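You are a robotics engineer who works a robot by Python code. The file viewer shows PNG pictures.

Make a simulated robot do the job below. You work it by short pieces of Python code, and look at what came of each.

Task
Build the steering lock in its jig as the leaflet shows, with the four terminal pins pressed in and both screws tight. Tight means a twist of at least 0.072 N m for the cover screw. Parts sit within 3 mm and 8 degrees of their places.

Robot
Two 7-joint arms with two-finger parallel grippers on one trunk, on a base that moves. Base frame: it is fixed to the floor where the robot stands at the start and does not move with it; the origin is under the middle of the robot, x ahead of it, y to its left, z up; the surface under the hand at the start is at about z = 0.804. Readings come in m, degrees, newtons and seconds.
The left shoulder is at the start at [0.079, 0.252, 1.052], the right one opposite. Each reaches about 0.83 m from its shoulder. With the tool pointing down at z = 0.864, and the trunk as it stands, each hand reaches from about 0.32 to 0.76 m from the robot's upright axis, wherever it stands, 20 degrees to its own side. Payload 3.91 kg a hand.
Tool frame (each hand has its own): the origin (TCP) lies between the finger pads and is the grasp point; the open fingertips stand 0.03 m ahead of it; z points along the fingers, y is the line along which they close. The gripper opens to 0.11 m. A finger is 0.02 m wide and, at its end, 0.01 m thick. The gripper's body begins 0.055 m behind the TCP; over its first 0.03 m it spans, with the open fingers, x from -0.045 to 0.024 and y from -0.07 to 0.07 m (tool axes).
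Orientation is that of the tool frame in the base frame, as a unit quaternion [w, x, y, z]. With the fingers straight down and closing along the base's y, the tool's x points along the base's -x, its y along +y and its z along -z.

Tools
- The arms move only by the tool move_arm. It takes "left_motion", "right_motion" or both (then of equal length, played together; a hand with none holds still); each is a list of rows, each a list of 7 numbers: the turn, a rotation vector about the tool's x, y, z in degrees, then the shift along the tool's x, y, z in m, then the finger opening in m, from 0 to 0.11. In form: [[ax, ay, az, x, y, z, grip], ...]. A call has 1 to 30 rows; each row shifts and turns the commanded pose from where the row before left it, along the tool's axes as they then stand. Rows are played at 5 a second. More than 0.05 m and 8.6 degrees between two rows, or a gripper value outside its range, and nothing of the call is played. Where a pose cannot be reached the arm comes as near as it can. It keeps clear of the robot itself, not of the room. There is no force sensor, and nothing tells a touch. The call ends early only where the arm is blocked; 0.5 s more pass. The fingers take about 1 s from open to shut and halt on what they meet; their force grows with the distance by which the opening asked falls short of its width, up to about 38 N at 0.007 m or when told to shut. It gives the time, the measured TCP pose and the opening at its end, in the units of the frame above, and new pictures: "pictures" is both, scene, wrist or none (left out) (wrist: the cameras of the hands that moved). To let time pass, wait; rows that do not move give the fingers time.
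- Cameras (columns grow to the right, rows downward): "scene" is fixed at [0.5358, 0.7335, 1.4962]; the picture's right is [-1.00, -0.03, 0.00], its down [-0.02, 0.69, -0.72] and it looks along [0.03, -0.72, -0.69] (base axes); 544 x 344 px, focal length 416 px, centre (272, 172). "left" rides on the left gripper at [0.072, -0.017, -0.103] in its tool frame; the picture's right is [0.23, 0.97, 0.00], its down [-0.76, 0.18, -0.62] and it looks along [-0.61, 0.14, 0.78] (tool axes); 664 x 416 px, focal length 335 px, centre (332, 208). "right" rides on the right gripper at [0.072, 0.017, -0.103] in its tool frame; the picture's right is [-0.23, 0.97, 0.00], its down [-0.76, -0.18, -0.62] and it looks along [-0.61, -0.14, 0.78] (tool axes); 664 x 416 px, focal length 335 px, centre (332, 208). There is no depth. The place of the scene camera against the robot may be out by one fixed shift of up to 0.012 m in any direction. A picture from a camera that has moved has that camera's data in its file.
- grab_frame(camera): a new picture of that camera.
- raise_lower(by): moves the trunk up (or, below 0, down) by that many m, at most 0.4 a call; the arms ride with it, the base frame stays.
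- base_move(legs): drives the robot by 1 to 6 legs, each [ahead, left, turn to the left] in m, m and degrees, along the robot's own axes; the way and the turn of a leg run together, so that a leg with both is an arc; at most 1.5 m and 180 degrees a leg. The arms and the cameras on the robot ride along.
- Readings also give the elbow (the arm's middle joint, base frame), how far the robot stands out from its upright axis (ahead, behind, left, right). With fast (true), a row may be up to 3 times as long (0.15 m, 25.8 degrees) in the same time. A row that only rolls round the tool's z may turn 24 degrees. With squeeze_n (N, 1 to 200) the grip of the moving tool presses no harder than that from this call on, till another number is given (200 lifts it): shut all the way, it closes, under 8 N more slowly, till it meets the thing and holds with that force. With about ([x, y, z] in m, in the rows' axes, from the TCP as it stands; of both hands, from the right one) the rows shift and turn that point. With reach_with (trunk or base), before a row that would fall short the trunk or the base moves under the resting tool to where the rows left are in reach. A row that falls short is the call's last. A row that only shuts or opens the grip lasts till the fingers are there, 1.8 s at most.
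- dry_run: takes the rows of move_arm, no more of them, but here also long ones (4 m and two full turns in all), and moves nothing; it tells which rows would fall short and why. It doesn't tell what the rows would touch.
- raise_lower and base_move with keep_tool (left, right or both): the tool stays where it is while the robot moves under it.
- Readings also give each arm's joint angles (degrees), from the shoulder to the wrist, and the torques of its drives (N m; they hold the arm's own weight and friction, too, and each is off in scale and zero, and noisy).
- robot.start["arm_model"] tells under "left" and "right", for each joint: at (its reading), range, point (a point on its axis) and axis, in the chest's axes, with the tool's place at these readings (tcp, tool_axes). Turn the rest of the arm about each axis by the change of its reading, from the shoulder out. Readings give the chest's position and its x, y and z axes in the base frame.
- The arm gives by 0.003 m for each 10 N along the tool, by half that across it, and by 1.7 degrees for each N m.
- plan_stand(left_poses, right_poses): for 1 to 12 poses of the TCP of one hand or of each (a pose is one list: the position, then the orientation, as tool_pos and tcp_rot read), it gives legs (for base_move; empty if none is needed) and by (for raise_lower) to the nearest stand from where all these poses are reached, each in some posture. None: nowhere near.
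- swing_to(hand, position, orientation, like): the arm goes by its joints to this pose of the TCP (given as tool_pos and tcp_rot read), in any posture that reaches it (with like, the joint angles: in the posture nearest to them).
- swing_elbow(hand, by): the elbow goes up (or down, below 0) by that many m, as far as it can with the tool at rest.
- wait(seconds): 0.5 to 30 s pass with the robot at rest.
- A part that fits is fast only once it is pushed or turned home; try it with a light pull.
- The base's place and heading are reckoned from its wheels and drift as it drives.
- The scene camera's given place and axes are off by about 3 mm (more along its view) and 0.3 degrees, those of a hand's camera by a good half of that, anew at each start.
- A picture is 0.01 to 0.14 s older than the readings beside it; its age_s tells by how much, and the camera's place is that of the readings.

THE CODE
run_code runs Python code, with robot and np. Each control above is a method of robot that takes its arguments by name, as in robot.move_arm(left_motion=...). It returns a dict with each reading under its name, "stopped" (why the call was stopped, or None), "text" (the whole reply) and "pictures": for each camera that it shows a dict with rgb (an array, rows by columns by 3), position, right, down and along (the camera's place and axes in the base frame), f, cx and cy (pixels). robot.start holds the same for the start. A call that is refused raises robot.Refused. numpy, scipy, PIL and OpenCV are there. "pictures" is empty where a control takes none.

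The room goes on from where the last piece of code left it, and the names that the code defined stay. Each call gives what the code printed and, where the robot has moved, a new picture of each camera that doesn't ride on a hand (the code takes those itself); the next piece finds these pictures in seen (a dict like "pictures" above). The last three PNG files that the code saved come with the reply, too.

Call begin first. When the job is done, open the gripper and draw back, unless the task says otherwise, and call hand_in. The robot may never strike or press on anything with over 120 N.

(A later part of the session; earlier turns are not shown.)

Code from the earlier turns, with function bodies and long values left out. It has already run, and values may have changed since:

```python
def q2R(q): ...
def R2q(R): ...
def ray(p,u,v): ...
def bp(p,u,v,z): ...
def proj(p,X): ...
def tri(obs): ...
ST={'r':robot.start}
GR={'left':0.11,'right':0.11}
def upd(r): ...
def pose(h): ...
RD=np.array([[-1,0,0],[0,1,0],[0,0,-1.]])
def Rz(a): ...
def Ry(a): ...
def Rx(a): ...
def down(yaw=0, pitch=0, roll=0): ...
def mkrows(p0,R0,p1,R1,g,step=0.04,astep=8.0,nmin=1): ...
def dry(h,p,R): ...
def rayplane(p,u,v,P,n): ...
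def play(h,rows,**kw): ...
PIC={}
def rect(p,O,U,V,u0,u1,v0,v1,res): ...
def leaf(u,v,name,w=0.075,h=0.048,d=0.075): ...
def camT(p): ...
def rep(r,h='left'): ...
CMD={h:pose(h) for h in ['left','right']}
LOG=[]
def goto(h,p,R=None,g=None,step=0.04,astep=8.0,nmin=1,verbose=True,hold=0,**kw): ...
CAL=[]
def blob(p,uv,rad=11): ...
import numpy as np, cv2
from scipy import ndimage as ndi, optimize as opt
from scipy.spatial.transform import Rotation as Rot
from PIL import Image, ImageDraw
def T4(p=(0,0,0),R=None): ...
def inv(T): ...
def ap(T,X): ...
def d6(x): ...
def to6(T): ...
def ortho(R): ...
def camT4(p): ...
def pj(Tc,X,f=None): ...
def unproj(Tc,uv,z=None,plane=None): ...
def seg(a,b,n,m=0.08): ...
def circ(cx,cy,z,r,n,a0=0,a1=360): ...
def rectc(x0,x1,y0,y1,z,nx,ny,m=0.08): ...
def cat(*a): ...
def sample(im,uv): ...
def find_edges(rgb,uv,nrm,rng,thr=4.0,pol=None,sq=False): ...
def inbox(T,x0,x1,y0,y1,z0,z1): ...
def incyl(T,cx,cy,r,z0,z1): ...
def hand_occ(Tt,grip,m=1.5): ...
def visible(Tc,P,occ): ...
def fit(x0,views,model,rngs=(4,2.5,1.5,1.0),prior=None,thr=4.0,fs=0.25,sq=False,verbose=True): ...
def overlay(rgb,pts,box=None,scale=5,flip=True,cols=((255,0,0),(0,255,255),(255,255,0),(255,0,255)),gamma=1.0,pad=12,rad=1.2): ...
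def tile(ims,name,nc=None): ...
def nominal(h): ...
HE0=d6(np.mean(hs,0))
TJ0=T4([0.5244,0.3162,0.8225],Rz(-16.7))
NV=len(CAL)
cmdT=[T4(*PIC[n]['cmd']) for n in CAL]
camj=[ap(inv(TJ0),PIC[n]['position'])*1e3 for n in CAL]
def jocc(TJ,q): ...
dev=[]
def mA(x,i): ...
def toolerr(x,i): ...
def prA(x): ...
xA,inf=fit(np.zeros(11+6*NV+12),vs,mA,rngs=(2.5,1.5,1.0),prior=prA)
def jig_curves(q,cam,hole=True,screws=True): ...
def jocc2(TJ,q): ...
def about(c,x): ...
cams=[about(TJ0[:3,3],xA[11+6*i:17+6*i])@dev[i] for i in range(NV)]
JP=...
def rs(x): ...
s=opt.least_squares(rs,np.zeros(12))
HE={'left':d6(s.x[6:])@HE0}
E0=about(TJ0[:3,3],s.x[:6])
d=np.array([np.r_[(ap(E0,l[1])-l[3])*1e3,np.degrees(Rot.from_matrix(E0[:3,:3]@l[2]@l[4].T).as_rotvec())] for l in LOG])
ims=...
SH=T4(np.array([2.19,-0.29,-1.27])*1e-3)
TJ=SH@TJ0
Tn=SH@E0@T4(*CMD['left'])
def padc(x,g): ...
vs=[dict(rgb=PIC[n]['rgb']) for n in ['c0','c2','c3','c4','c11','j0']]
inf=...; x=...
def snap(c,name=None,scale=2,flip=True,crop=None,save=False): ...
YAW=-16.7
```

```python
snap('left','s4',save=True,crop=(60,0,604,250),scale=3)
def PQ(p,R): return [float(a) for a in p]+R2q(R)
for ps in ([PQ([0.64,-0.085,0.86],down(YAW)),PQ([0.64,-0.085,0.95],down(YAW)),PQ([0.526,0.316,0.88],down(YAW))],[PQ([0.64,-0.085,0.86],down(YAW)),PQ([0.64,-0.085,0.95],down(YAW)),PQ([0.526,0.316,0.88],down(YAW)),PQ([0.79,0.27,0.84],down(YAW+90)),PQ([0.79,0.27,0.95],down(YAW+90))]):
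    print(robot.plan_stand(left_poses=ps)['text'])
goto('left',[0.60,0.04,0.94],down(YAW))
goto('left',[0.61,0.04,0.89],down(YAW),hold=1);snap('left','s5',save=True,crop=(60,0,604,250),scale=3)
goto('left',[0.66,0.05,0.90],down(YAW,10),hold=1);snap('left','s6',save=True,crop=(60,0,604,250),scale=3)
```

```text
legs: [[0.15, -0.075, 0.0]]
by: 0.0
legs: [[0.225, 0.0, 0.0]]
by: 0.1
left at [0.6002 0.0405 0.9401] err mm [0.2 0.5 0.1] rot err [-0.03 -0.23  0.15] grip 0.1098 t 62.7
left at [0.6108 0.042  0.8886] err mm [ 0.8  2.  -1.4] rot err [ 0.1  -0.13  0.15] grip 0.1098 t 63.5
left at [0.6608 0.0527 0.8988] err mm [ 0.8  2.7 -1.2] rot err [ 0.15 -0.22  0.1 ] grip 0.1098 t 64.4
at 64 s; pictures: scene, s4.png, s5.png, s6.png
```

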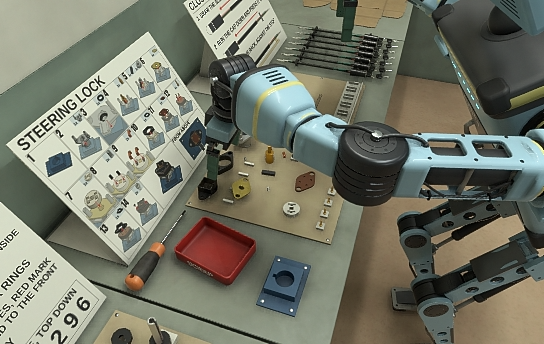

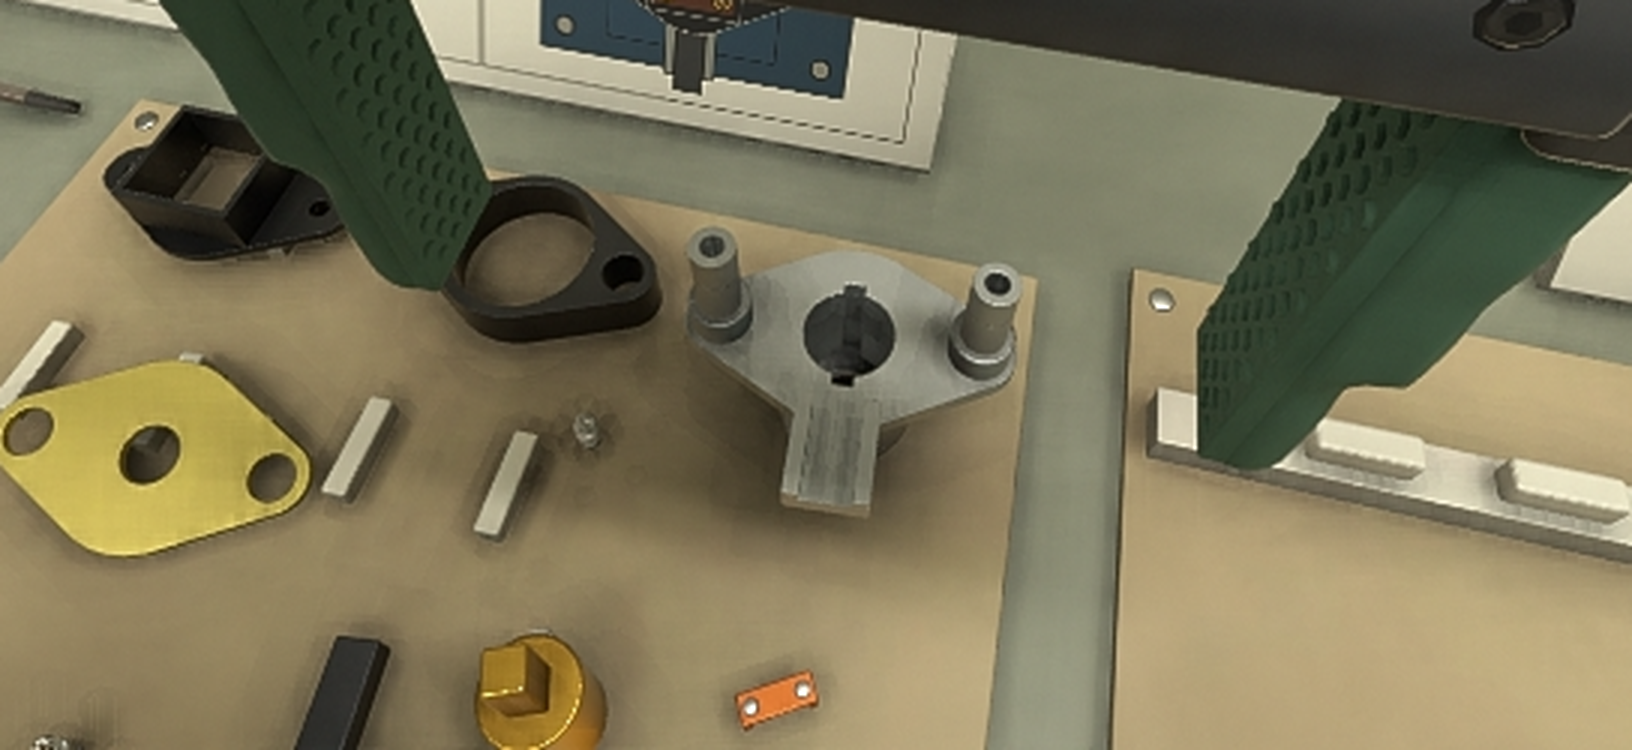

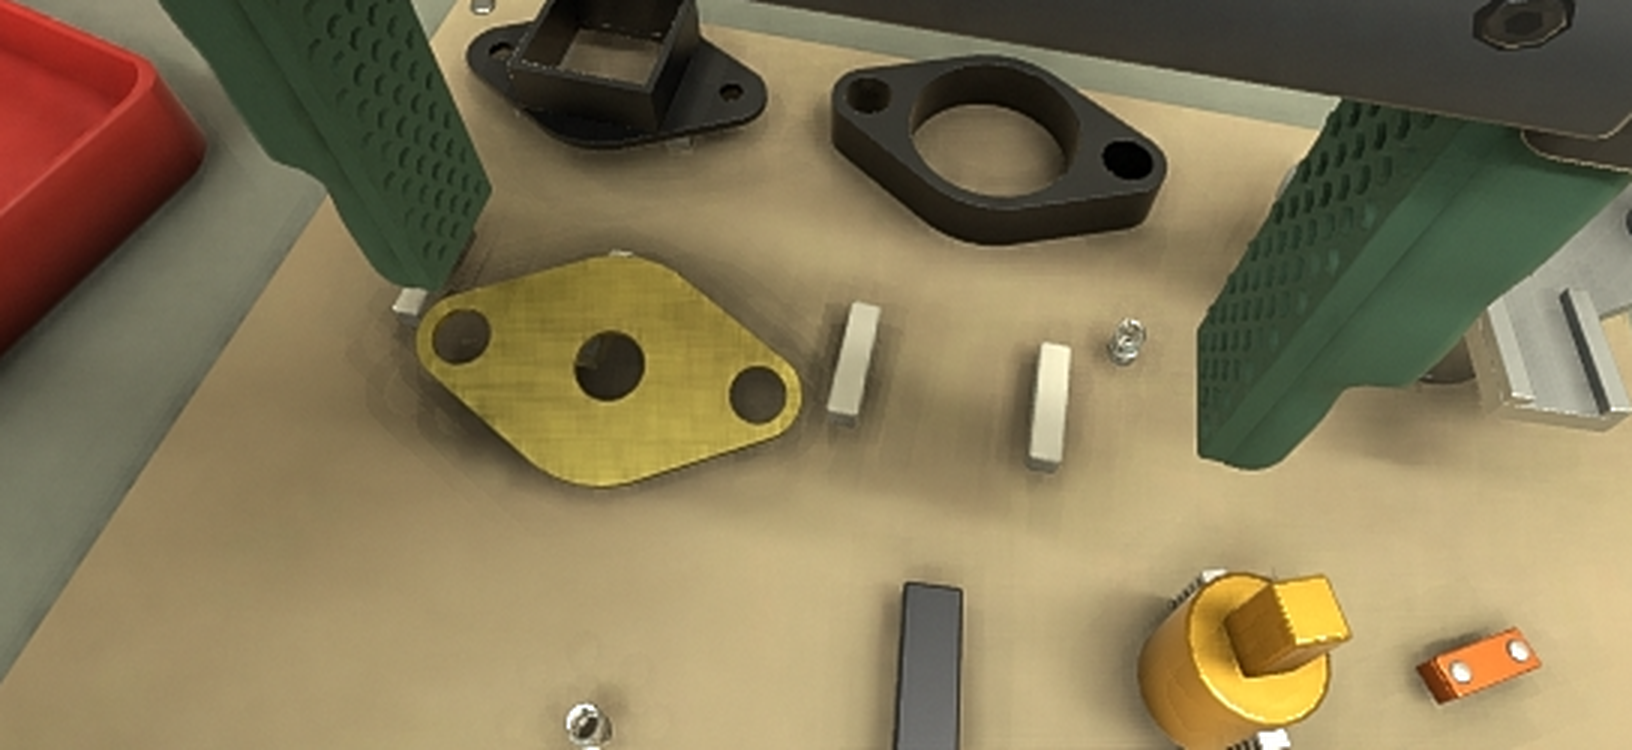

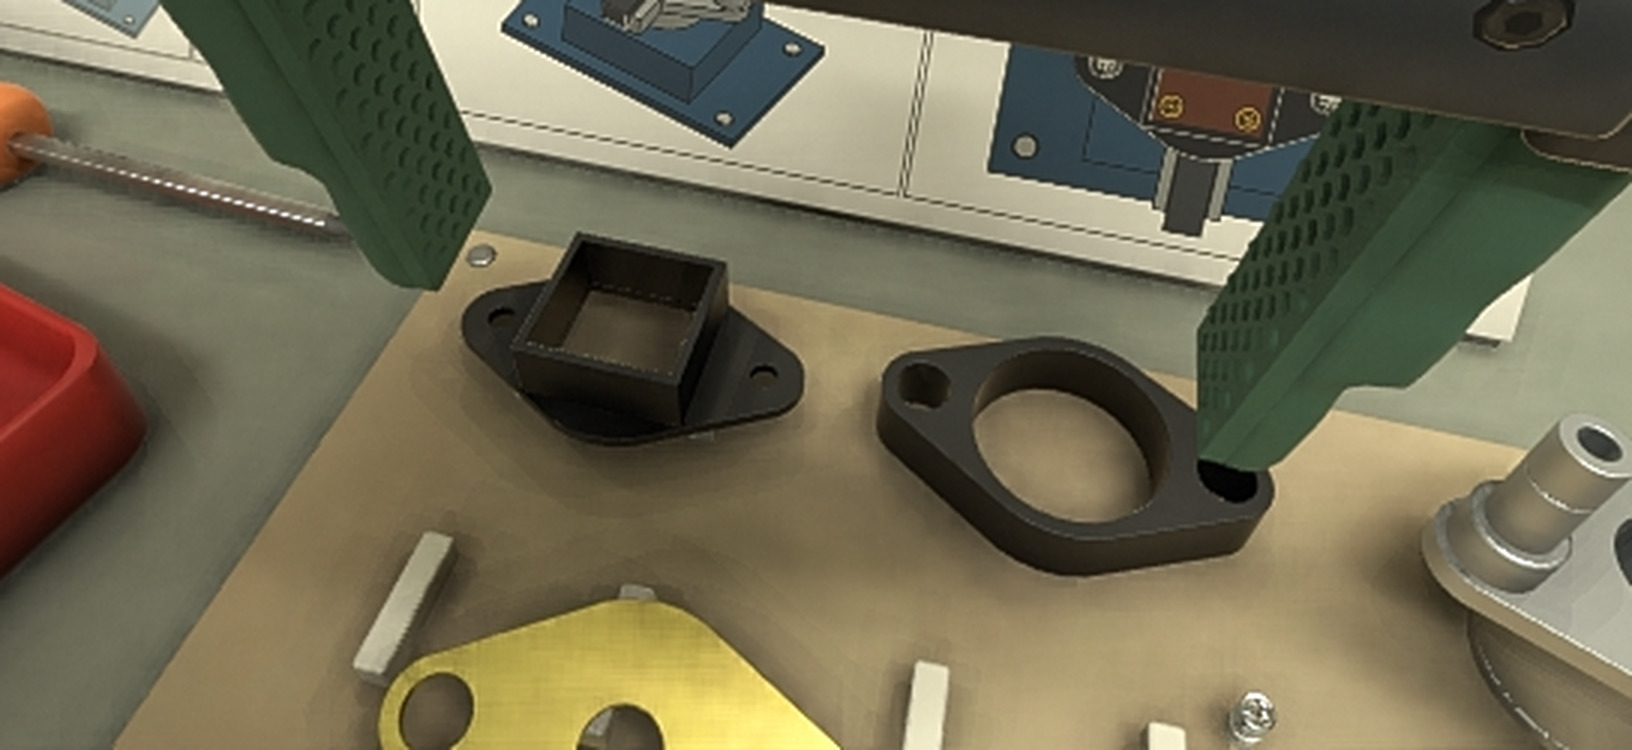

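```python
goto('left',[0.58,0.10,0.97],down(YAW))
def dry(h,p,R,B=None,short=True):
    T=T4(p,R)
    if B is not None: T=inv(T4([B[0],B[1],0],Rz(B[2])))@T
    p0,R0=CMD[h]
    r=robot.dry_run(**{h+'_motion':mkrows(p0,R0,T[:3,3],T[:3,:3],GR[h],step=0.1,astep=15)})
    return r['text'].replace('\n',' | ')[:260]
o=[(PIC['s4'],604-849/3,250-335/3)]
print(unproj(PIC['s4']['Tc'],[604-849/3,250-335/3],0.84))
for B in [(0,0,-8),(0,0,-12),(0.04,-0.01,-8)]:
    print(B)
    for p in ([0.64,-0.085,0.87],[0.64,-0.085,0.97],[0.526,0.316,0.88],[0.71,0.08,0.83],[0.71,0.08,0.92]):
        print('  ',p,dry('left',p,down(YAW),B))
print(dry('left',[0.71,0.08,0.83],down(YAW)),dry('left',[0.71,0.08,0.92],down(YAW)))
```

```text
left at [0.5808 0.0985 0.9703] err mm [ 0.8 -1.5  0.3] rot err [ 0.13 -0.71  0.02] grip 0.1098 t 65.5
[ 0.6317 -0.083   0.84  ]
(0, 0, -8)
   [0.64, -0.085, 0.87] every row is in reach
   [0.64, -0.085, 0.97] every row is in reach
   [0.526, 0.316, 0.88] every row is in reach
   [0.71, 0.08, 0.83] every row is in reach
   [0.71, 0.08, 0.92] every row is in reach
(0, 0, -12)
   [0.64, -0.085, 0.87] every row is in reach
   [0.64, -0.085, 0.97] every row is in reach
   [0.526, 0.316, 0.88] every row is in reach
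   [0.71, 0.08, 0.83] every row is in reach
   [0.71, 0.08, 0.92] every row is in reach
(0.04, -0.01, -8)
   [0.64, -0.085, 0.87] every row is in reach
   [0.64, -0.085, 0.97] every row is in reach
   [0.526, 0.316, 0.88] every row is in reach
   [0.71, 0.08, 0.83] every row is in reach
   [0.71, 0.08, 0.92] every row is in reach
left hand would fall short: row 2 (row 2: the arm is stretched; short by 0.016 m and 0.0 degrees; the last pose is in reach with the trunk moved by -0.1 m; with reach_with the robot looks for a place from which the rows are in reach) left hand would fall short: row 2 (row 2: the arm is stretched; short by 0.015 m and 0.0 degrees; no clear posture reaches the last pose from here; it does with the base 0.1 m ahead and 0.0 to the left; it does with the tool turned by [14.0, -26.0, 0.0] degree
at 65 s; pictures: scene
```

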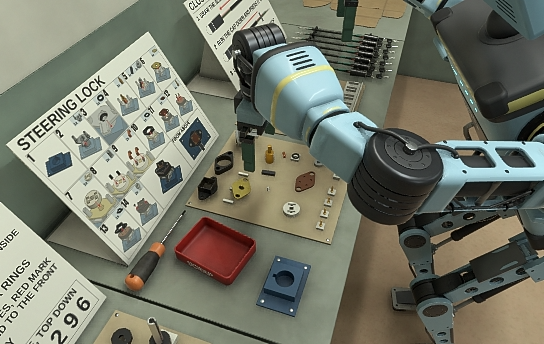

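```python
def lookpose(h,target,az,el,dist,off=22,roll=180):
    # line of sight: heading az, el degrees down; it lies 'off' degrees from the tool z. roll 180: camera on top
    pit=-(90-(el-off)) if roll==180 else 90-(el+off)
    R=down(az+180,pit) if roll==180 else down(az,pit)
    d=np.array([np.cos(np.radians(az))*np.cos(np.radians(el)),np.sin(np.radians(az))*np.cos(np.radians(el)),-np.sin(np.radians(el))])
    cam=np.array(target)-d*dist
    return cam-R@np.array([0.071,0.0,-0.103]),R
B=(0.04,-0.01,-8)
for az,el in[(YAW+90,25),(YAW+90,35),(YAW+70,25),(YAW+60,30)]:
  for roll in(180,0):
    p,R=lookpose('right',TJ[:3,3]+[0,0,0.035],az,el,0.21,roll=roll,off=18)
    T=inv(T4([B[0],B[1],0],Rz(B[2])))@T4(p,R)
    print(az,el,roll,p,robot.plan_stand(right_poses=[PQ(T[:3,3],T[:3,:3])])['text'].replace('\n',' '),dry('right',p,R,B))
```

```text
73.3 25 180 [0.4988 0.2232 0.862 ] legs: [] by: 0.0 every row is in reach
73.3 25 0 [0.5075 0.2521 0.9267] legs: [[0.0, 0.075, 0.0]] by: 0.0 right hand would fall short: row 7 (row 7: the arm would meet the robot's body; short by 0.024 m and 4.0 degrees; no clear posture reaches the last pose from here; it does with the base 0.071 m ahead and 0.071 to the left; it does with the tool turned by [15.0
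73.3 35 180 [0.4995 0.2256 0.8787] legs: [] by: 0.0 every row is in reach
73.3 35 0 [0.5113 0.2648 0.9372] legs: [[0.075, 0.075, 0.0]] by: 0.0 right hand would fall short: row 5, 6 (row 5: the arm would meet the robot's body; short by 0.01 m and 2.0 degrees; no clear posture reaches the last pose from here; it does with the base 0.071 m ahead and 0.071 to the left; it does with the tool turned by [30
53.3 25 180 [0.4688 0.2383 0.862 ] legs: [] by: 0.0 right hand would fall short: row 10 (row 10: the arm would meet the robot's body; short by 0.044 m and 12.0 degrees; another posture of the arm reaches the last pose; with reach_with the robot looks for a place from which the rows are in reach)
53.3 25 0 [0.4868 0.2625 0.9267] legs: [[0.0, 0.075, 0.0]] by: 0.0 right hand would fall short: row 5, 6 (row 5: the arm would meet the robot's body; short by 0.01 m and 2.0 degrees; no clear posture reaches the last pose from here; it does with the base 0.0 m ahead and 0.1 to the left; it does with the tool turned by [13.0, 
43.3 30 180 [0.4568 0.2502 0.8704] legs: [] by: 0.0 right hand would fall short: row 9, 10 (row 9: joint 5 at its end (1 is at the shoulder); short by 0.033 m and 9.0 degrees; another posture of the arm reaches the last pose; with reach_with the robot looks for a place from which the rows are in reach)
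43.3 30 0 [0.4828 0.2746 0.9322] legs: [[0.0, 0.0, 15.0]] by: 0.0 right hand would fall short: row 5, 6 (row 5: the arm would meet the robot's body; short by 0.064 m and 8.0 degrees; no clear posture reaches the last pose from here; it does with the base 0.0 m ahead and 0.1 to the left; it does with the tool turned by [26.0,
at 65 s; pictures: scene
```

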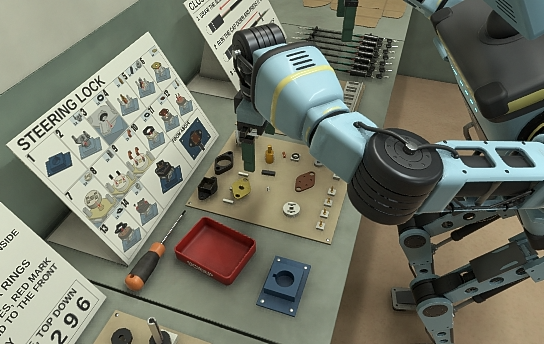

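```python
r=upd(robot.base_move(legs=[[0.04,-0.005,-8]]));print(r['stopped'],r['robot x, y, heading'])
CMD={h:pose(h) for h in ['left','right']}
JOCC=[]   # things standing in the jig
def locate(p,extra=[],rngs=(5,3,1.5,1.0),hole=None,verbose=True,sig=(3,.5)):
    Tc0=p['Tc'];cam=ap(inv(TJ),Tc0[:3,3])*1e3
    C=ap(TJ,jig_curves(JP,cam,hole=(len(JOCC)==0 if hole is None else hole)))
    occ=jocc2(TJ,JP)+hand_occ(p['Tt'],p['grip'])+JOCC+extra
    v=[dict(rgb=p['rgb'],occ=occ)]
    x,inf=fit(np.zeros(6),v,lambda x,k:(about(TJ[:3,3],x)@Tc0,C),rngs=rngs,prior=lambda x:x/np.r_[[sig[0]]*3,[sig[1]]*3],verbose=False)
    p['Tc']=about(TJ[:3,3],x)@Tc0
    if p['hand'] in HE: p['Tt']=p['Tc']@inv(HE[p['hand']])
    p['inf']=inf;p['C']=C
    if verbose: print('locate',np.round(x,2),'n',inf['n'],'mad %.2f'%inf['mad'],'sd',np.round(inf['sd'],2))
    return p
def sync(p):
    T=p['Tt'];CMD[p['hand']]=(T[:3,3].copy(),T[:3,:3].copy())
goto('left',[0.526,0.316,0.95],down(YAW))
goto('left',[0.526,0.316,0.90],down(YAW),hold=1)
p=snap('left','j2');locate(p,rngs=(10,6,3,1.5,1),sig=(6,1))
tile([overlay(p['rgb'],[pj(p['Tc'],p['C'][:,0])],scale=4)],'m')
print(ST['r']['text'])
```

```text
None [0.0385, -0.007, -8.1]
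left at [0.5229 0.3166 0.948 ] err mm [-3.1  0.6 -2. ] rot err [-0.18 -0.44  0.02] grip 0.1098 t 69.1
left at [0.5227 0.3157 0.8962] err mm [-3.3 -0.3 -3.8] rot err [-0.16 -0.32  0.02] grip 0.1098 t 69.9
locate [-1.73 -2.2  -2.87 -0.12 -0.36 -0.09] n [239] mad 0.12 sd [0.03 0.02 0.07 0.07 0.07 0.03]
t: 69.9
left_tool_pos: [0.5227, 0.3157, 0.8962]
left_tcp_rot: [0.003, 0.145, 0.989, -0.001]
left_grip_width: 0.1098
left_joint angles: [124.1, 76.4, -85.4, 118.2, 92.9, -94.7, 33.1]
left_joint torques: [10.77, 0.81, 7.79, 0.89, 0.06, -0.01, -0.13]
left_elbow: [0.3032, 0.5313, 1.0618]
right_tool_pos: [0.4313, -0.1912, 1.1237]
right_tcp_rot: [0.0, 0.07, 0.998, 0.001]
right_grip_width: 0.11
right_joint angles: [143.7, 30.3, -68.6, 104.1, -62.2, 114.8, -96.5]
right_joint torques: [14.93, -1.44, 6.96, -3.45, 0.21, -0.06, -0.07]
right_elbow: [0.3361, -0.4485, 1.1752]
left joints allow a turn about the tool's z of: [200.0, -130.0]
trunk travel left (down, up): [-0.316, 0.198]
robot x, y, heading: [0.0387, -0.0069, -8.1]
stands out: [0.486, 0.313, 0.637, 0.468]
chest position: [0.101, -0.0164, 1.0645]
chest axes: [[0.833, -0.1167, -0.5408], [0.1388, 0.9903, 0.0], [0.5355, -0.0751, 0.8412]]
at 70 s; pictures: scene, m.png
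```

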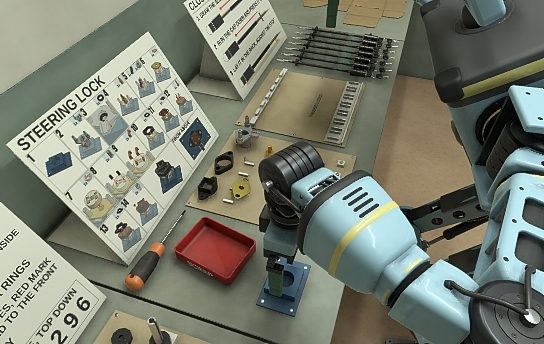

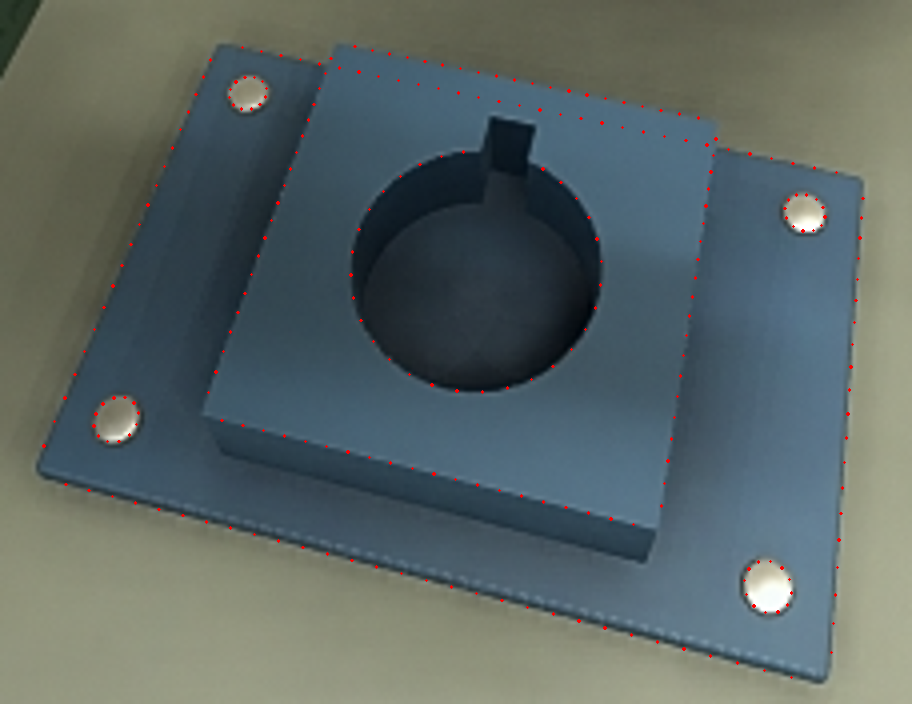

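```python
sync(p)
def J2W(x,y,z): return ap(TJ,np.array([x,y,z])*1e-3)
def tj(T): # tool pose in the jig frame: mm, and tilt/yaw against straight down
    A=inv(TJ)@T;return np.r_[A[:3,3]*1e3,np.degrees(Rot.from_matrix(A[:3,:3]@RD.T).as_rotvec())]
for tgt in [(0,0,80),(0.3,0,80),(0.6,0,80),(0.9,0,80),(0.9,0.3,80),(0.9,0.6,80),(0.6,0.3,80),(0,0,80),(0,0,79),(0,0,78),(0,0,70),(0,0,60),(0,0,55),(0,0,55),(0,0,80)]:
    goto('left',J2W(*tgt),down(YAW),hold=2,verbose=False)
    p=locate(snap('left'),rngs=(3,1.5,1),verbose=False)
    print(tgt,np.round(tj(p['Tt'])-np.r_[tgt,0,0,0],2),ST['r']['t'],ST['r']['left_joint torques'])
```

```text
(0, 0, 80) [ 0.76  0.71  0.18 -0.17  0.09 -0.1 ] 70.6 [11.41, -0.4, 8.02, 0.96, 0.15, -0.09, 0.01]
(0.3, 0, 80) [ 0.56  0.69  1.19 -0.2   0.09 -0.1 ] 71.3 [11.12, -0.28, 7.72, 1.32, 0.14, -0.03, -0.06]
(0.6, 0, 80) [ 1.21  1.04  1.22 -0.2   0.08 -0.08] 72.0 [10.84, 0.56, 7.99, 1.3, 0.14, -0.01, -0.12]
(0.9, 0, 80) [ 1.48  1.2   1.23 -0.18  0.09 -0.09] 72.8 [11.1, 0.79, 8.62, 1.01, 0.23, -0.08, 0.01]
(0.9, 0.3, 80) [ 1.37  0.91  1.2  -0.17  0.08 -0.07] 73.5 [11.57, 1.08, 8.14, 0.95, 0.16, -0.08, -0.1]
(0.9, 0.6, 80) [ 1.08  1.63  1.23 -0.18  0.08 -0.08] 74.2 [11.17, 0.76, 7.79, 0.94, 0.14, -0.06, -0.07]
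(0.6, 0.3, 80) [ 1.32  1.92  1.19 -0.19  0.08 -0.09] 74.9 [11.44, 0.44, 7.97, 1.49, 0.15, -0.07, -0.02]
(0, 0, 80) [ 2.18  1.67  1.27 -0.18  0.11 -0.1 ] 75.6 [11.14, 0.95, 7.92, 0.82, 0.15, -0.06, -0.1]
(0, 0, 79) [ 2.11  1.74  1.15 -0.2   0.1  -0.1 ] 76.3 [11.36, 1.17, 7.73, 1.21, 0.09, -0.03, -0.05]
(0, 0, 78) [ 2.05  1.7   1.1  -0.2   0.1  -0.1 ] 77.0 [11.19, 1.4, 7.88, 0.84, 0.17, -0.01, -0.01]
(0, 0, 70) [ 1.32  1.47  1.55 -0.17  0.09 -0.1 ] 77.7 [11.62, 1.03, 8.36, 1.54, 0.15, -0.12, -0.09]
(0, 0, 60) [ 0.01  1.54  1.33 -0.19 -0.28 -0.18] 78.4 [11.84, 1.23, 8.03, 1.33, 0.19, -0.05, -0.05]
(0, 0, 55) [ 0.25  1.5   1.37 -0.18 -0.23 -0.18] 79.1 [11.11, 0.86, 7.88, 1.06, 0.19, -0.04, -0.03]
(0, 0, 55) [ 0.26  1.47  1.39 -0.16 -0.21 -0.2 ] 79.8 [11.18, 1.17, 8.08, 1.4, 0.14, -0.06, -0.05]
(0, 0, 80) [ 1.01  0.44 -2.59  0.49  0.88  0.37] 80.6 [11.44, 0.47, 7.79, 1.05, 0.17, 0.01, -0.05]
at 81 s; pictures: scene
```

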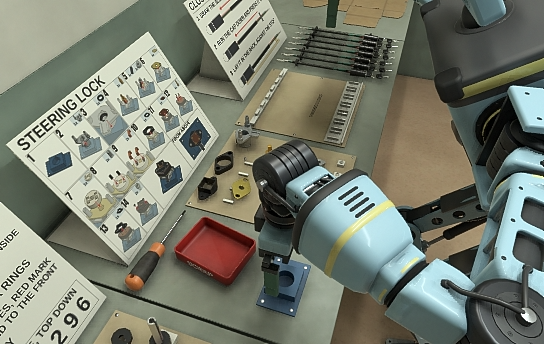

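```python
last=None
def probe(dx,dy,dz,hold=0):
    global last
    R=CMD['left'][1];d=TJ[:3,:3]@np.array([dx,dy,dz])*1e-3
    t0=ST['r']['t']
    goto('left',CMD['left'][0]+d,R,hold=hold,verbose=False)
    p=snap('left')
    if last is not None: p['Tc']=T4(d)@last['Tc']
    locate(p,rngs=(7,4,2,1),verbose=False)
    e=tj(p['Tt'])-tj(T4(*CMD['left']))
    st=(tj(p['Tt'])-tj(last['Tt']))[:3] if last is not None else 0
    last=p
    print((dx,dy,dz),'step',np.round(st,2),'err',np.round(e,2),'dt %.1f'%(ST['r']['t']-t0),'mad %.2f'%p['inf']['mad'],ST['r']['chest position'],ST['r']['left_joint angles'][:4])
probe(0,0,0)
for i in range(8): probe(0.2,0,0)
for i in range(8): probe(-0.2,0,0)
for i in range(6): probe(0,0.4,0)
for i in range(6): probe(0,-0.4,0)
for i in range(6): probe(0,0,-2)
for i in range(3): probe(0,0,4)
```

```text
(0, 0, 0) step 0 err [ 3.19  2.59  0.83 -0.19  0.1  -0.08] dt 0.2 mad 0.12 [0.101, -0.0164, 1.0644] [123.3, 75.7, -83.8, 116.1]
(0.2, 0, 0) step [ 0.03  0.03 -0.14] err [ 3.02  2.62  0.69 -0.22  0.11 -0.09] dt 0.3 mad 0.12 [0.1011, -0.0164, 1.0644] [123.3, 75.7, -83.8, 116.1]
(0.2, 0, 0) step [ 0.33 -1.04  0.05] err [ 3.15  1.58  0.74 -0.2   0.1  -0.09] dt 0.5 mad 0.12 [0.1011, -0.0164, 1.0644] [123.3, 75.6, -83.7, 116.2]
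(0.2, 0, 0) step [-0.06 -0.   -0.02] err [ 2.89  1.58  0.72 -0.22  0.09 -0.1 ] dt 0.3 mad 0.12 [0.1011, -0.0163, 1.0644] [123.3, 75.6, -83.7, 116.2]
(0.2, 0, 0) step [ 0.04  0.02 -0.04] err [ 2.73  1.6   0.68 -0.23  0.11 -0.11] dt 0.3 mad 0.12 [0.1011, -0.0164, 1.0644] [123.3, 75.6, -83.7, 116.2]
(0.2, 0, 0) step [-0.02  0.   -0.  ] err [ 2.51  1.6   0.68 -0.2   0.1  -0.09] dt 0.3 mad 0.11 [0.1011, -0.0164, 1.0644] [123.3, 75.6, -83.7, 116.2]
(0.2, 0, 0) step [-0.   -0.01 -0.02] err [ 2.31  1.58  0.67 -0.18  0.09 -0.08] dt 0.3 mad 0.11 [0.1011, -0.0164, 1.0644] [123.3, 75.6, -83.7, 116.2]
(0.2, 0, 0) step [-0.01  0.01  0.02] err [ 2.09  1.59  0.69 -0.18  0.09 -0.08] dt 0.3 mad 0.11 [0.1011, -0.0164, 1.0644] [123.3, 75.6, -83.7, 116.2]
(0.2, 0, 0) step [ 0.98 -0.42  0.03] err [ 2.88  1.17  0.72 -0.18  0.07 -0.1 ] dt 0.7 mad 0.13 [0.1012, -0.0164, 1.0644] [123.3, 75.4, -83.7, 116.1]
(-0.2, 0, 0) step [-0.24  0.1   0.06] err [ 2.83  1.27  0.78 -0.2   0.09 -0.08] dt 0.2 mad 0.11 [0.1011, -0.0164, 1.0644] [123.3, 75.4, -83.7, 116.1]
(-0.2, 0, 0) step [-0.07  0.01 -0.03] err [ 2.97  1.28  0.75 -0.21  0.08 -0.07] dt 0.3 mad 0.10 [0.1011, -0.0164, 1.0644] [123.3, 75.4, -83.7, 116.1]
(-0.2, 0, 0) step [ 0.02 -0.01 -0.01] err [ 3.18  1.28  0.74 -0.19  0.08 -0.07] dt 0.3 mad 0.12 [0.1011, -0.0164, 1.0644] [123.3, 75.4, -83.7, 116.1]
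(-0.2, 0, 0) step [-0.33  0.95  0.07] err [ 3.05  2.23  0.8  -0.18  0.08 -0.08] dt 0.6 mad 0.10 [0.1011, -0.0164, 1.0644] [123.3, 75.6, -83.7, 116.0]
(-0.2, 0, 0) step [-0.97 -0.25 -0.03] err [ 2.28  1.97  0.77 -0.16  0.07 -0.11] dt 0.4 mad 0.12 [0.1011, -0.0164, 1.0644] [123.2, 75.7, -83.7, 116.3]
(-0.2, 0, 0) step [-0.05 -0.02  0.01] err [ 2.42  1.95  0.78 -0.15  0.06 -0.1 ] dt 0.3 mad 0.12 [0.1011, -0.0164, 1.0644] [123.2, 75.7, -83.6, 116.3]
(-0.2, 0, 0) step [-0.04  0.07 -0.  ] err [ 2.59  2.02  0.77 -0.18  0.06 -0.09] dt 0.3 mad 0.12 [0.1011, -0.0164, 1.0644] [123.2, 75.7, -83.7, 116.3]
(-0.2, 0, 0) step [-0.86 -0.34  0.11] err [ 1.93  1.69  0.88 -0.21  0.07 -0.12] dt 0.7 mad 0.12 [0.101, -0.0164, 1.0644] [123.2, 75.8, -83.6, 116.5]
(0, 0.4, 0) step [ 0.13  0.97 -0.07] err [ 2.06  2.26  0.81 -0.18  0.07 -0.09] dt 0.5 mad 0.12 [0.1011, -0.0164, 1.0644] [123.2, 75.9, -83.6, 116.3]
(0, 0.4, 0) step [ 0.03  0.01 -0.04] err [ 2.09  1.87  0.76 -0.17  0.08 -0.09] dt 0.3 mad 0.11 [0.1011, -0.0164, 1.0644] [123.2, 75.9, -83.6, 116.3]
(0, 0.4, 0) step [-0.06  0.04 -0.01] err [ 2.02  1.5   0.75 -0.17  0.08 -0.08] dt 0.3 mad 0.12 [0.1011, -0.0164, 1.0644] [123.2, 75.9, -83.6, 116.3]
(0, 0.4, 0) step [0.98 0.52 1.03] err [ 3.01  1.62  1.78 -0.22  0.08 -0.08] dt 0.5 mad 0.11 [0.1011, -0.0164, 1.0644] [123.3, 75.8, -83.5, 116.1]
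(0, 0.4, 0) step [-0.3   0.77  0.1 ] err [ 2.7   1.99  1.88 -0.17  0.06 -0.09] dt 0.6 mad 0.11 [0.1011, -0.0164, 1.0644] [123.3, 75.9, -83.5, 116.0]
(0, 0.4, 0) step [-0.02  0.09  0.  ] err [ 2.68  1.68  1.89 -0.19  0.06 -0.1 ] dt 0.3 mad 0.11 [0.1011, -0.0164, 1.0644] [123.2, 75.9, -83.5, 116.0]
(0, -0.4, 0) step [-1.01 -0.22 -1.01] err [ 1.67  1.86  0.88 -0.2   0.09 -0.09] dt 0.6 mad 0.12 [0.101, -0.0163, 1.0644] [123.1, 76.0, -83.5, 116.2]
(0, -0.4, 0) step [0.38 0.05 0.41] err [ 2.05  2.31  1.29 -0.2   0.07 -0.08] dt 0.3 mad 0.13 [0.1011, -0.0164, 1.0644] [123.2, 76.0, -83.5, 116.2]
(0, -0.4, 0) step [ 0.46 -0.93 -0.91] err [ 2.51  1.78  0.38 -0.21  0.12 -0.1 ] dt 0.5 mad 0.11 [0.1011, -0.0164, 1.0644] [123.1, 75.9, -83.5, 116.2]
(0, -0.4, 0) step [-0.06 -0.09 -0.1 ] err [ 2.45  2.09  0.29 -0.17  0.1  -0.09] dt 0.3 mad 0.11 [0.1011, -0.0164, 1.0644] [123.1, 75.8, -83.5, 116.3]
(0, -0.4, 0) step [ 0.26 -0.95  0.57] err [ 2.72  1.54  0.86 -0.16  0.06 -0.09] dt 0.6 mad 0.11 [0.1011, -0.0164, 1.0644] [123.1, 75.7, -83.4, 116.3]
(0, -0.4, 0) step [-0.05  0.05 -0.11] err [ 2.66  1.99  0.75 -0.21  0.08 -0.08] dt 0.3 mad 0.10 [0.1011, -0.0164, 1.0644] [123.1, 75.7, -83.5, 116.3]
(0, 0, -2) step [-0.01 -0.11 -2.09] err [ 2.66  1.88  0.66 -0.18  0.12 -0.1 ] dt 0.6 mad 0.12 [0.1011, -0.0164, 1.0644] [122.8, 75.8, -83.6, 116.3]
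(0, 0, -2) step [-0.05  0.04 -1.48] err [ 2.61  1.92  1.18 -0.21  0.11 -0.1 ] dt 0.6 mad 0.11 [0.1011, -0.0164, 1.0644] [122.6, 75.8, -83.6, 116.4]
(0, 0, -2) step [-0.11 -0.02 -2.35] err [ 2.51  1.9   0.83 -0.2   0.1  -0.09] dt 0.4 mad 0.13 [0.1011, -0.0163, 1.0644] [122.4, 75.8, -83.7, 116.4]
(0, 0, -2) step [ 0.05 -0.04 -2.19] err [ 2.56  1.86  0.65 -0.2   0.12 -0.09] dt 0.5 mad 0.12 [0.1011, -0.0163, 1.0644] [122.1, 75.9, -83.8, 116.5]
(0, 0, -2) step [-0.96 -0.35 -2.04] err [ 1.6   1.51  0.6  -0.2   0.11 -0.09] dt 0.5 mad 0.11 [0.1011, -0.0163, 1.0644] [121.8, 76.0, -83.9, 116.8]
(0, 0, -2) step [ 0.57  0.24 -1.45] err [ 2.17  1.75  1.15 -0.18  0.08 -0.1 ] dt 0.6 mad 0.12 [0.1011, -0.0164, 1.0644] [121.7, 76.0, -84.0, 116.6]
(0, 0, 4) step [-0.34 -0.03  4.09] err [ 1.83  1.71  1.24 -0.2   0.07 -0.09] dt 0.4 mad 0.11 [0.1011, -0.0164, 1.0644] [122.0, 75.9, -83.6, 116.6]
(0, 0, 4) step [ 0.32 -0.66  4.29] err [ 2.15  1.06  1.53 -0.17  0.08 -0.11] dt 0.6 mad 0.14 [0.1011, -0.0164, 1.0644] [122.3, 75.8, -83.2, 116.6]
(0, 0, 4) step [0.01 0.12 3.57] err [ 2.17  1.17  1.1  -0.13  0.09 -0.09] dt 0.7 mad 0.12 [0.1015, -0.0159, 1.0629] [127.3, 75.8, -87.8, 116.5]
at 97 s; pictures: scene
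```

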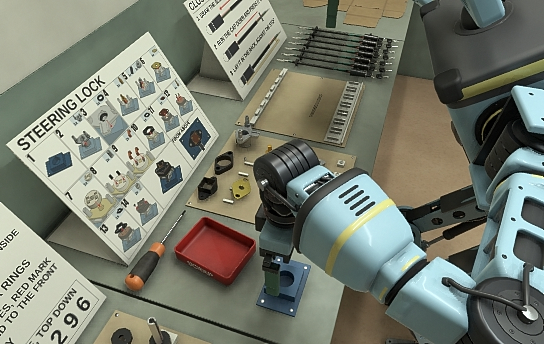

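```python
def probe2(d,rv=(0,0,0),hold=2):
    global last
    R=Rot.from_rotvec(np.radians(rv)).as_matrix()@CMD['left'][1];d=np.array(d)*1e-3
    t0=ST['r']['t']
    goto('left',CMD['left'][0]+d,R,hold=hold,verbose=False)
    p=snap('left');p['Tc']=T4(d)@last['Tc']
    locate(p,rngs=(7,4,2,1),verbose=False);last=p
    print('cmd',np.round(CMD['left'][0]*1e3,2),np.round(np.degrees(Rot.from_matrix(R@down(YAW).T).as_rotvec()),2),'true',np.round(p['Tt'][:3,3]*1e3,2),np.round(np.degrees(Rot.from_matrix(p['Tt'][:3,:3]@down(YAW).T).as_rotvec()),2),'dt %.1f'%(ST['r']['t']-t0),ST['r']['left_tcp_rot'])
for i in range(10): probe2((0.3,0,0))
for i in range(10): probe2((-0.3,0,0))
for i in range(10): probe2((0,0,0),(0,0.15,0))
for i in range(10): probe2((0,0,0),(0,-0.15,0))
```

```text
cmd [526.89 315.91 901.23] [0. 0. 0.] true [528.93 316.54 902.26] [-0.13  0.16 -0.1 ] dt 0.6 [-0.001, 0.146, 0.989, -0.001]
cmd [527.19 315.91 901.23] [0. 0. 0.] true [529.96 316.63 902.2 ] [-0.15  0.14 -0.08] dt 0.7 [-0.001, 0.146, 0.989, -0.001]
cmd [527.49 315.91 901.23] [0. 0. 0.] true [529.91 316.54 902.21] [-0.14  0.13 -0.1 ] dt 0.7 [-0.001, 0.146, 0.989, -0.001]
cmd [527.79 315.91 901.23] [0. 0. 0.] true [529.91 316.56 902.2 ] [-0.13  0.11 -0.09] dt 0.7 [-0.001, 0.146, 0.989, -0.001]
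cmd [528.09 315.91 901.23] [0. 0. 0.] true [531.04 316.78 902.22] [-0.19  0.16 -0.07] dt 0.7 [-0.001, 0.146, 0.989, -0.001]
cmd [528.39 315.91 901.23] [0. 0. 0.] true [530.94 316.7  902.19] [-0.19  0.17 -0.1 ] dt 0.7 [-0.001, 0.146, 0.989, -0.001]
cmd [528.69 315.91 901.23] [0. 0. 0.] true [530.96 316.66 902.22] [-0.16  0.16 -0.09] dt 0.7 [-0.001, 0.146, 0.989, -0.001]
cmd [528.99 315.91 901.23] [0. 0. 0.] true [530.96 316.68 902.25] [-0.17  0.17 -0.08] dt 0.7 [-0.001, 0.146, 0.989, -0.001]
cmd [529.29 315.91 901.23] [0. 0. 0.] true [531.65 316.73 902.27] [-0.17  0.16 -0.09] dt 0.8 [-0.001, 0.146, 0.989, -0.001]
cmd [529.59 315.91 901.23] [0. 0. 0.] true [531.47 316.83 902.28] [-0.19  0.14 -0.1 ] dt 0.7 [-0.001, 0.146, 0.989, -0.001]
cmd [529.29 315.91 901.23] [0. 0. 0.] true [531.47 316.81 902.29] [-0.17  0.12 -0.09] dt 0.7 [-0.001, 0.146, 0.989, -0.001]
cmd [528.99 315.91 901.23] [0. 0. 0.] true [531.49 316.85 902.28] [-0.2   0.13 -0.1 ] dt 0.7 [-0.001, 0.146, 0.989, -0.001]
cmd [528.69 315.91 901.23] [0. 0. 0.] true [531.49 316.79 902.31] [-0.18  0.14 -0.1 ] dt 0.7 [-0.001, 0.146, 0.989, -0.001]
cmd [528.39 315.91 901.23] [0. 0. 0.] true [531.45 317.82 902.29] [-0.16  0.12 -0.06] dt 0.7 [-0.001, 0.146, 0.989, -0.001]
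cmd [528.09 315.91 901.23] [0. 0. 0.] true [530.41 317.79 902.21] [-0.16  0.13 -0.11] dt 0.7 [-0.001, 0.146, 0.989, -0.001]
cmd [527.79 315.91 901.23] [0. 0. 0.] true [530.45 316.78 901.23] [-0.13  0.13 -0.1 ] dt 0.7 [-0.001, 0.146, 0.989, -0.001]
cmd [527.49 315.91 901.23] [0. 0. 0.] true [530.41 316.78 901.22] [-0.14  0.12 -0.1 ] dt 0.7 [-0.001, 0.146, 0.989, -0.001]
cmd [527.19 315.91 901.23] [0. 0. 0.] true [530.43 316.79 901.24] [-0.14  0.13 -0.1 ] dt 0.7 [-0.001, 0.146, 0.989, -0.001]
cmd [526.89 315.91 901.23] [0. 0. 0.] true [529.42 316.84 902.28] [-0.18  0.16 -0.11] dt 0.7 [-0.001, 0.146, 0.989, -0.001]
cmd [526.59 315.91 901.23] [0. 0. 0.] true [529.46 316.85 902.27] [-0.17  0.16 -0.1 ] dt 0.7 [-0.001, 0.146, 0.989, -0.001]
cmd [526.59 315.91 901.23] [-0.    0.15  0.  ] true [529.44 316.82 902.26] [-0.18  0.15 -0.1 ] dt 0.7 [-0.001, 0.146, 0.989, -0.001]
cmd [526.59 315.91 901.23] [-0.   0.3  0. ] true [529.44 316.83 902.27] [-0.18  0.15 -0.11] dt 0.7 [-0.001, 0.146, 0.989, -0.001]
cmd [526.59 315.91 901.23] [-0.    0.45  0.  ] true [529.7  316.88 902.25] [-0.2   0.66 -0.07] dt 0.7 [-0.005, 0.145, 0.989, -0.002]
cmd [526.59 315.91 901.23] [0.  0.6 0. ] true [529.74 316.81 902.18] [-0.19  0.66 -0.1 ] dt 0.7 [-0.005, 0.145, 0.989, -0.002]
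cmd [526.59 315.91 901.23] [0.   0.75 0.  ] true [529.7  317.89 902.24] [-0.21  0.65 -0.08] dt 0.7 [-0.005, 0.145, 0.989, -0.002]
cmd [526.59 315.91 901.23] [-0.   0.9  0. ] true [529.94 316.81 902.21] [-0.22  1.15 -0.09] dt 0.7 [-0.01, 0.145, 0.989, -0.005]
cmd [526.59 315.91 901.23] [-0.    1.05  0.  ] true [529.96 316.84 902.16] [-0.2   1.15 -0.08] dt 0.7 [-0.01, 0.145, 0.989, -0.005]
cmd [526.59 315.91 901.23] [-0.   1.2  0. ] true [528.84 317.9  902.18] [-0.21  1.11 -0.06] dt 0.7 [-0.01, 0.145, 0.989, -0.005]
cmd [526.59 315.91 901.23] [-0.    1.35  0.  ] true [529.09 317.49 902.13] [ 0.25  1.64 -0.12] dt 0.7 [-0.015, 0.145, 0.989, 0.001]
cmd [526.59 315.91 901.23] [-0.   1.5  0. ] true [529.05 316.53 902.15] [ 0.27  1.61 -0.09] dt 0.7 [-0.015, 0.145, 0.989, 0.001]
cmd [526.59 315.91 901.23] [-0.    1.35  0.  ] true [529.07 316.58 902.08] [ 0.24  1.63 -0.1 ] dt 0.7 [-0.015, 0.145, 0.989, 0.001]
cmd [526.59 315.91 901.23] [-0.   1.2  0. ] true [529.06 316.55 902.14] [ 0.27  1.61 -0.09] dt 0.7 [-0.015, 0.145, 0.989, 0.001]
cmd [526.59 315.91 901.23] [-0.    1.05  0.  ] true [528.87 316.53 902.16] [ 0.29  1.13 -0.08] dt 0.7 [-0.01, 0.145, 0.989, 0.0]
cmd [526.59 315.91 901.23] [-0.   0.9  0. ] true [528.77 316.53 902.15] [ 0.3   1.13 -0.08] dt 0.7 [-0.01, 0.145, 0.989, 0.0]
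cmd [526.59 315.91 901.23] [-0.    0.75  0.  ] true [528.81 316.53 902.16] [ 0.27  1.14 -0.1 ] dt 0.7 [-0.01, 0.145, 0.989, 0.0]
cmd [526.59 315.91 901.23] [-0.   0.6  0. ] true [528.41 316.9  902.29] [-0.18  0.62 -0.09] dt 0.7 [-0.005, 0.145, 0.989, -0.003]
cmd [526.59 315.91 901.23] [-0.    0.45  0.  ] true [529.63 316.94 902.21] [-0.21  0.65 -0.07] dt 0.7 [-0.005, 0.145, 0.989, -0.003]
cmd [526.59 315.91 901.23] [-0.   0.3  0. ] true [529.42 316.86 902.18] [-0.2   0.61 -0.09] dt 0.7 [-0.005, 0.145, 0.989, -0.003]
cmd [526.59 315.91 901.23] [-0.    0.15  0.  ] true [529.48 316.91 902.21] [-0.19  0.64 -0.08] dt 0.7 [-0.005, 0.145, 0.989, -0.003]
cmd [526.59 315.91 901.23] [-0. -0.  0.] true [529.28 316.86 902.23] [-0.15  0.15 -0.09] dt 0.7 [0.0, 0.145, 0.989, -0.002]
at 125 s; pictures: scene
```

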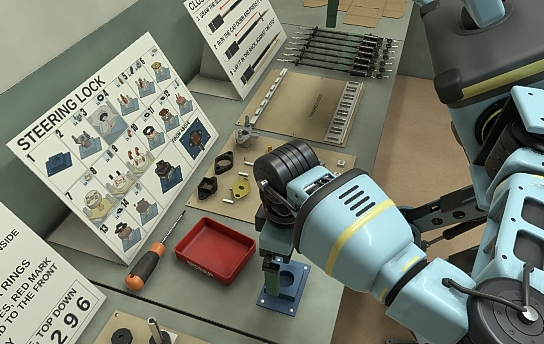

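```python
for i in range(6): probe2((0,0,0),hold=1)
for k in range(3):
    for i in range(4): probe2((0,0,-2),hold=1)
    for i in range(2): probe2((0,0,4),hold=1)
```

```text
cmd [526.59 315.91 901.23] [-0. -0.  0.] true [529.21 316.95 902.18] [-0.17  0.15 -0.08] dt 0.5 [-0.001, 0.145, 0.989, -0.001]
cmd [526.59 315.91 901.23] [-0. -0.  0.] true [529.22 316.93 902.21] [-0.18  0.15 -0.08] dt 0.5 [-0.001, 0.145, 0.989, -0.001]
cmd [526.59 315.91 901.23] [-0. -0.  0.] true [529.21 316.86 902.23] [-0.15  0.14 -0.07] dt 0.5 [-0.001, 0.145, 0.989, -0.001]
cmd [526.59 315.91 901.23] [-0. -0.  0.] true [529.22 316.87 902.23] [-0.15  0.15 -0.07] dt 0.5 [-0.001, 0.145, 0.989, -0.001]
cmd [526.59 315.91 901.23] [-0. -0.  0.] true [529.21 316.87 902.22] [-0.15  0.14 -0.07] dt 0.5 [-0.001, 0.145, 0.989, -0.001]
cmd [526.59 315.91 901.23] [-0. -0.  0.] true [529.21 316.91 902.21] [-0.17  0.15 -0.07] dt 0.5 [-0.001, 0.145, 0.989, -0.001]
cmd [526.59 315.91 899.23] [-0. -0.  0.] true [529.29 316.93 900.21] [-0.2   0.13 -0.09] dt 0.5 [-0.001, 0.145, 0.989, -0.001]
cmd [526.59 315.91 897.23] [-0. -0.  0.] true [529.28 316.84 898.03] [-0.17  0.14 -0.07] dt 0.5 [-0.001, 0.145, 0.989, -0.001]
cmd [526.59 315.91 895.23] [-0. -0.  0.] true [529.28 316.76 896.62] [-0.16  0.15 -0.07] dt 0.6 [-0.001, 0.145, 0.989, -0.001]
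cmd [526.59 315.91 893.23] [-0. -0.  0.] true [529.2  316.76 893.88] [-0.19  0.16 -0.08] dt 0.5 [-0.001, 0.145, 0.989, -0.001]
cmd [526.59 315.91 897.23] [-0. -0.  0.] true [529.08 316.86 898.06] [-0.17  0.11 -0.08] dt 0.5 [-0.001, 0.145, 0.989, -0.001]
cmd [526.59 315.91 901.23] [-0. -0.  0.] true [529.16 316.92 902.49] [-0.15  0.12 -0.06] dt 0.5 [0.0, 0.145, 0.989, -0.002]
cmd [526.59 315.91 899.23] [-0. -0.  0.] true [529.27 316.95 900.28] [-0.19  0.14 -0.09] dt 0.5 [-0.001, 0.145, 0.989, -0.001]
cmd [526.59 315.91 897.23] [-0. -0.  0.] true [529.27 316.92 898.04] [-0.19  0.16 -0.08] dt 0.5 [-0.001, 0.145, 0.989, -0.001]
cmd [526.59 315.91 895.23] [-0. -0.  0.] true [529.22 316.87 896.58] [-0.2   0.14 -0.08] dt 0.6 [-0.001, 0.145, 0.989, -0.001]
cmd [526.59 315.91 893.23] [-0. -0.  0.] true [529.17 316.8  894.31] [-0.17  0.16 -0.07] dt 0.4 [-0.001, 0.145, 0.989, -0.001]
cmd [526.59 315.91 897.23] [-0. -0.  0.] true [529.11 316.9  898.6 ] [-0.14  0.13 -0.06] dt 0.5 [0.0, 0.145, 0.989, -0.002]
cmd [526.59 315.91 901.23] [-0. -0.  0.] true [529.16 316.88 902.82] [-0.16  0.12 -0.07] dt 0.5 [0.0, 0.145, 0.989, -0.002]
cmd [526.59 315.91 899.23] [-0. -0.  0.] true [530.31 317.02 900.57] [-0.15  0.16 -0.06] dt 0.5 [-0.001, 0.145, 0.989, -0.001]
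cmd [526.59 315.91 897.23] [-0. -0.  0.] true [529.28 316.86 898.42] [-0.14  0.16 -0.08] dt 0.5 [-0.001, 0.145, 0.989, -0.001]
cmd [526.59 315.91 895.23] [-0. -0.  0.] true [529.25 316.88 896.37] [-0.2   0.13 -0.08] dt 0.5 [-0.001, 0.145, 0.989, -0.002]
cmd [526.59 315.91 893.23] [-0. -0.  0.] true [529.25 316.77 894.27] [-0.16  0.16 -0.08] dt 0.5 [-0.001, 0.145, 0.989, -0.002]
cmd [526.59 315.91 897.23] [-0. -0.  0.] true [529.04 316.93 898.44] [-0.12  0.15 -0.07] dt 0.6 [-0.001, 0.145, 0.989, -0.001]
cmd [526.59 315.91 901.23] [-0. -0.  0.] true [528.98 317.06 902.71] [-0.14  0.12 -0.05] dt 0.5 [0.0, 0.145, 0.989, -0.002]
at 137 s; pictures: scene
```

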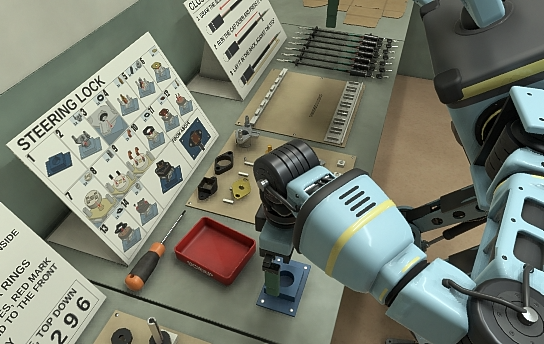

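```python
sync(last)
H0=np.array([0.632,-0.083,0.845])
goto('left',[0.53,0.30,0.98],down(YAW))
goto('left',[0.60,-0.02,0.98],down(YAW))
HV=[]
for i,(y,pt,rl,d) in enumerate([(YAW,0,0,0.085),(YAW,30,0,0.085),(YAW+40,10,0,0.09),(YAW-45,20,0,0.09),(YAW-80,25,0,0.09)]):
    R=down(y,pt,rl);p=H0-R@np.array([0,0,d])
    print(dry('left',p,R))
    goto('left',p,R,hold=1);snap('left','h%d'%i);HV.append('h%d'%i)
tile([overlay(PIC[n]['rgb'],[],box=(250,20,440,190),scale=3.5) for n in HV],'m',3)
```

```text
left at [0.53   0.3011 0.9801] err mm [0.  1.1 0.1] rot err [0.24 0.08 0.02] grip 0.1098 t 138.0
left at [ 0.6009 -0.0195  0.9783] err mm [ 0.9  0.5 -1.7] rot err [0.28 0.31 0.02] grip 0.1098 t 140.2
every row is in reach
left at [ 0.634  -0.0817  0.9272] err mm [ 2.   1.3 -2.8] rot err [ 0.39  0.29 -0.1 ] grip 0.1098 t 141.4
every row is in reach
left at [ 0.5924 -0.0687  0.9164] err mm [ 1.1  2.1 -2.2] rot err [-0.01 -0.23  0.15] grip 0.1098 t 142.9
every row is in reach
left at [ 0.6206 -0.0883  0.9315] err mm [ 3.   0.9 -2.1] rot err [ 0.13 -0.06  0.57] grip 0.1098 t 144.8
every row is in reach
left at [ 0.6199 -0.0545  0.9292] err mm [ 2.5  1.4 -0.4] rot err [0.31 0.1  0.14] grip 0.1098 t 147.4
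every row is in reach
left at [ 0.6379 -0.0451  0.9246] err mm [ 1.5  0.1 -2. ] rot err [-0.04  0.02  0.05] grip 0.1098 t 148.8
at 149 s; pictures: scene, m.png
```

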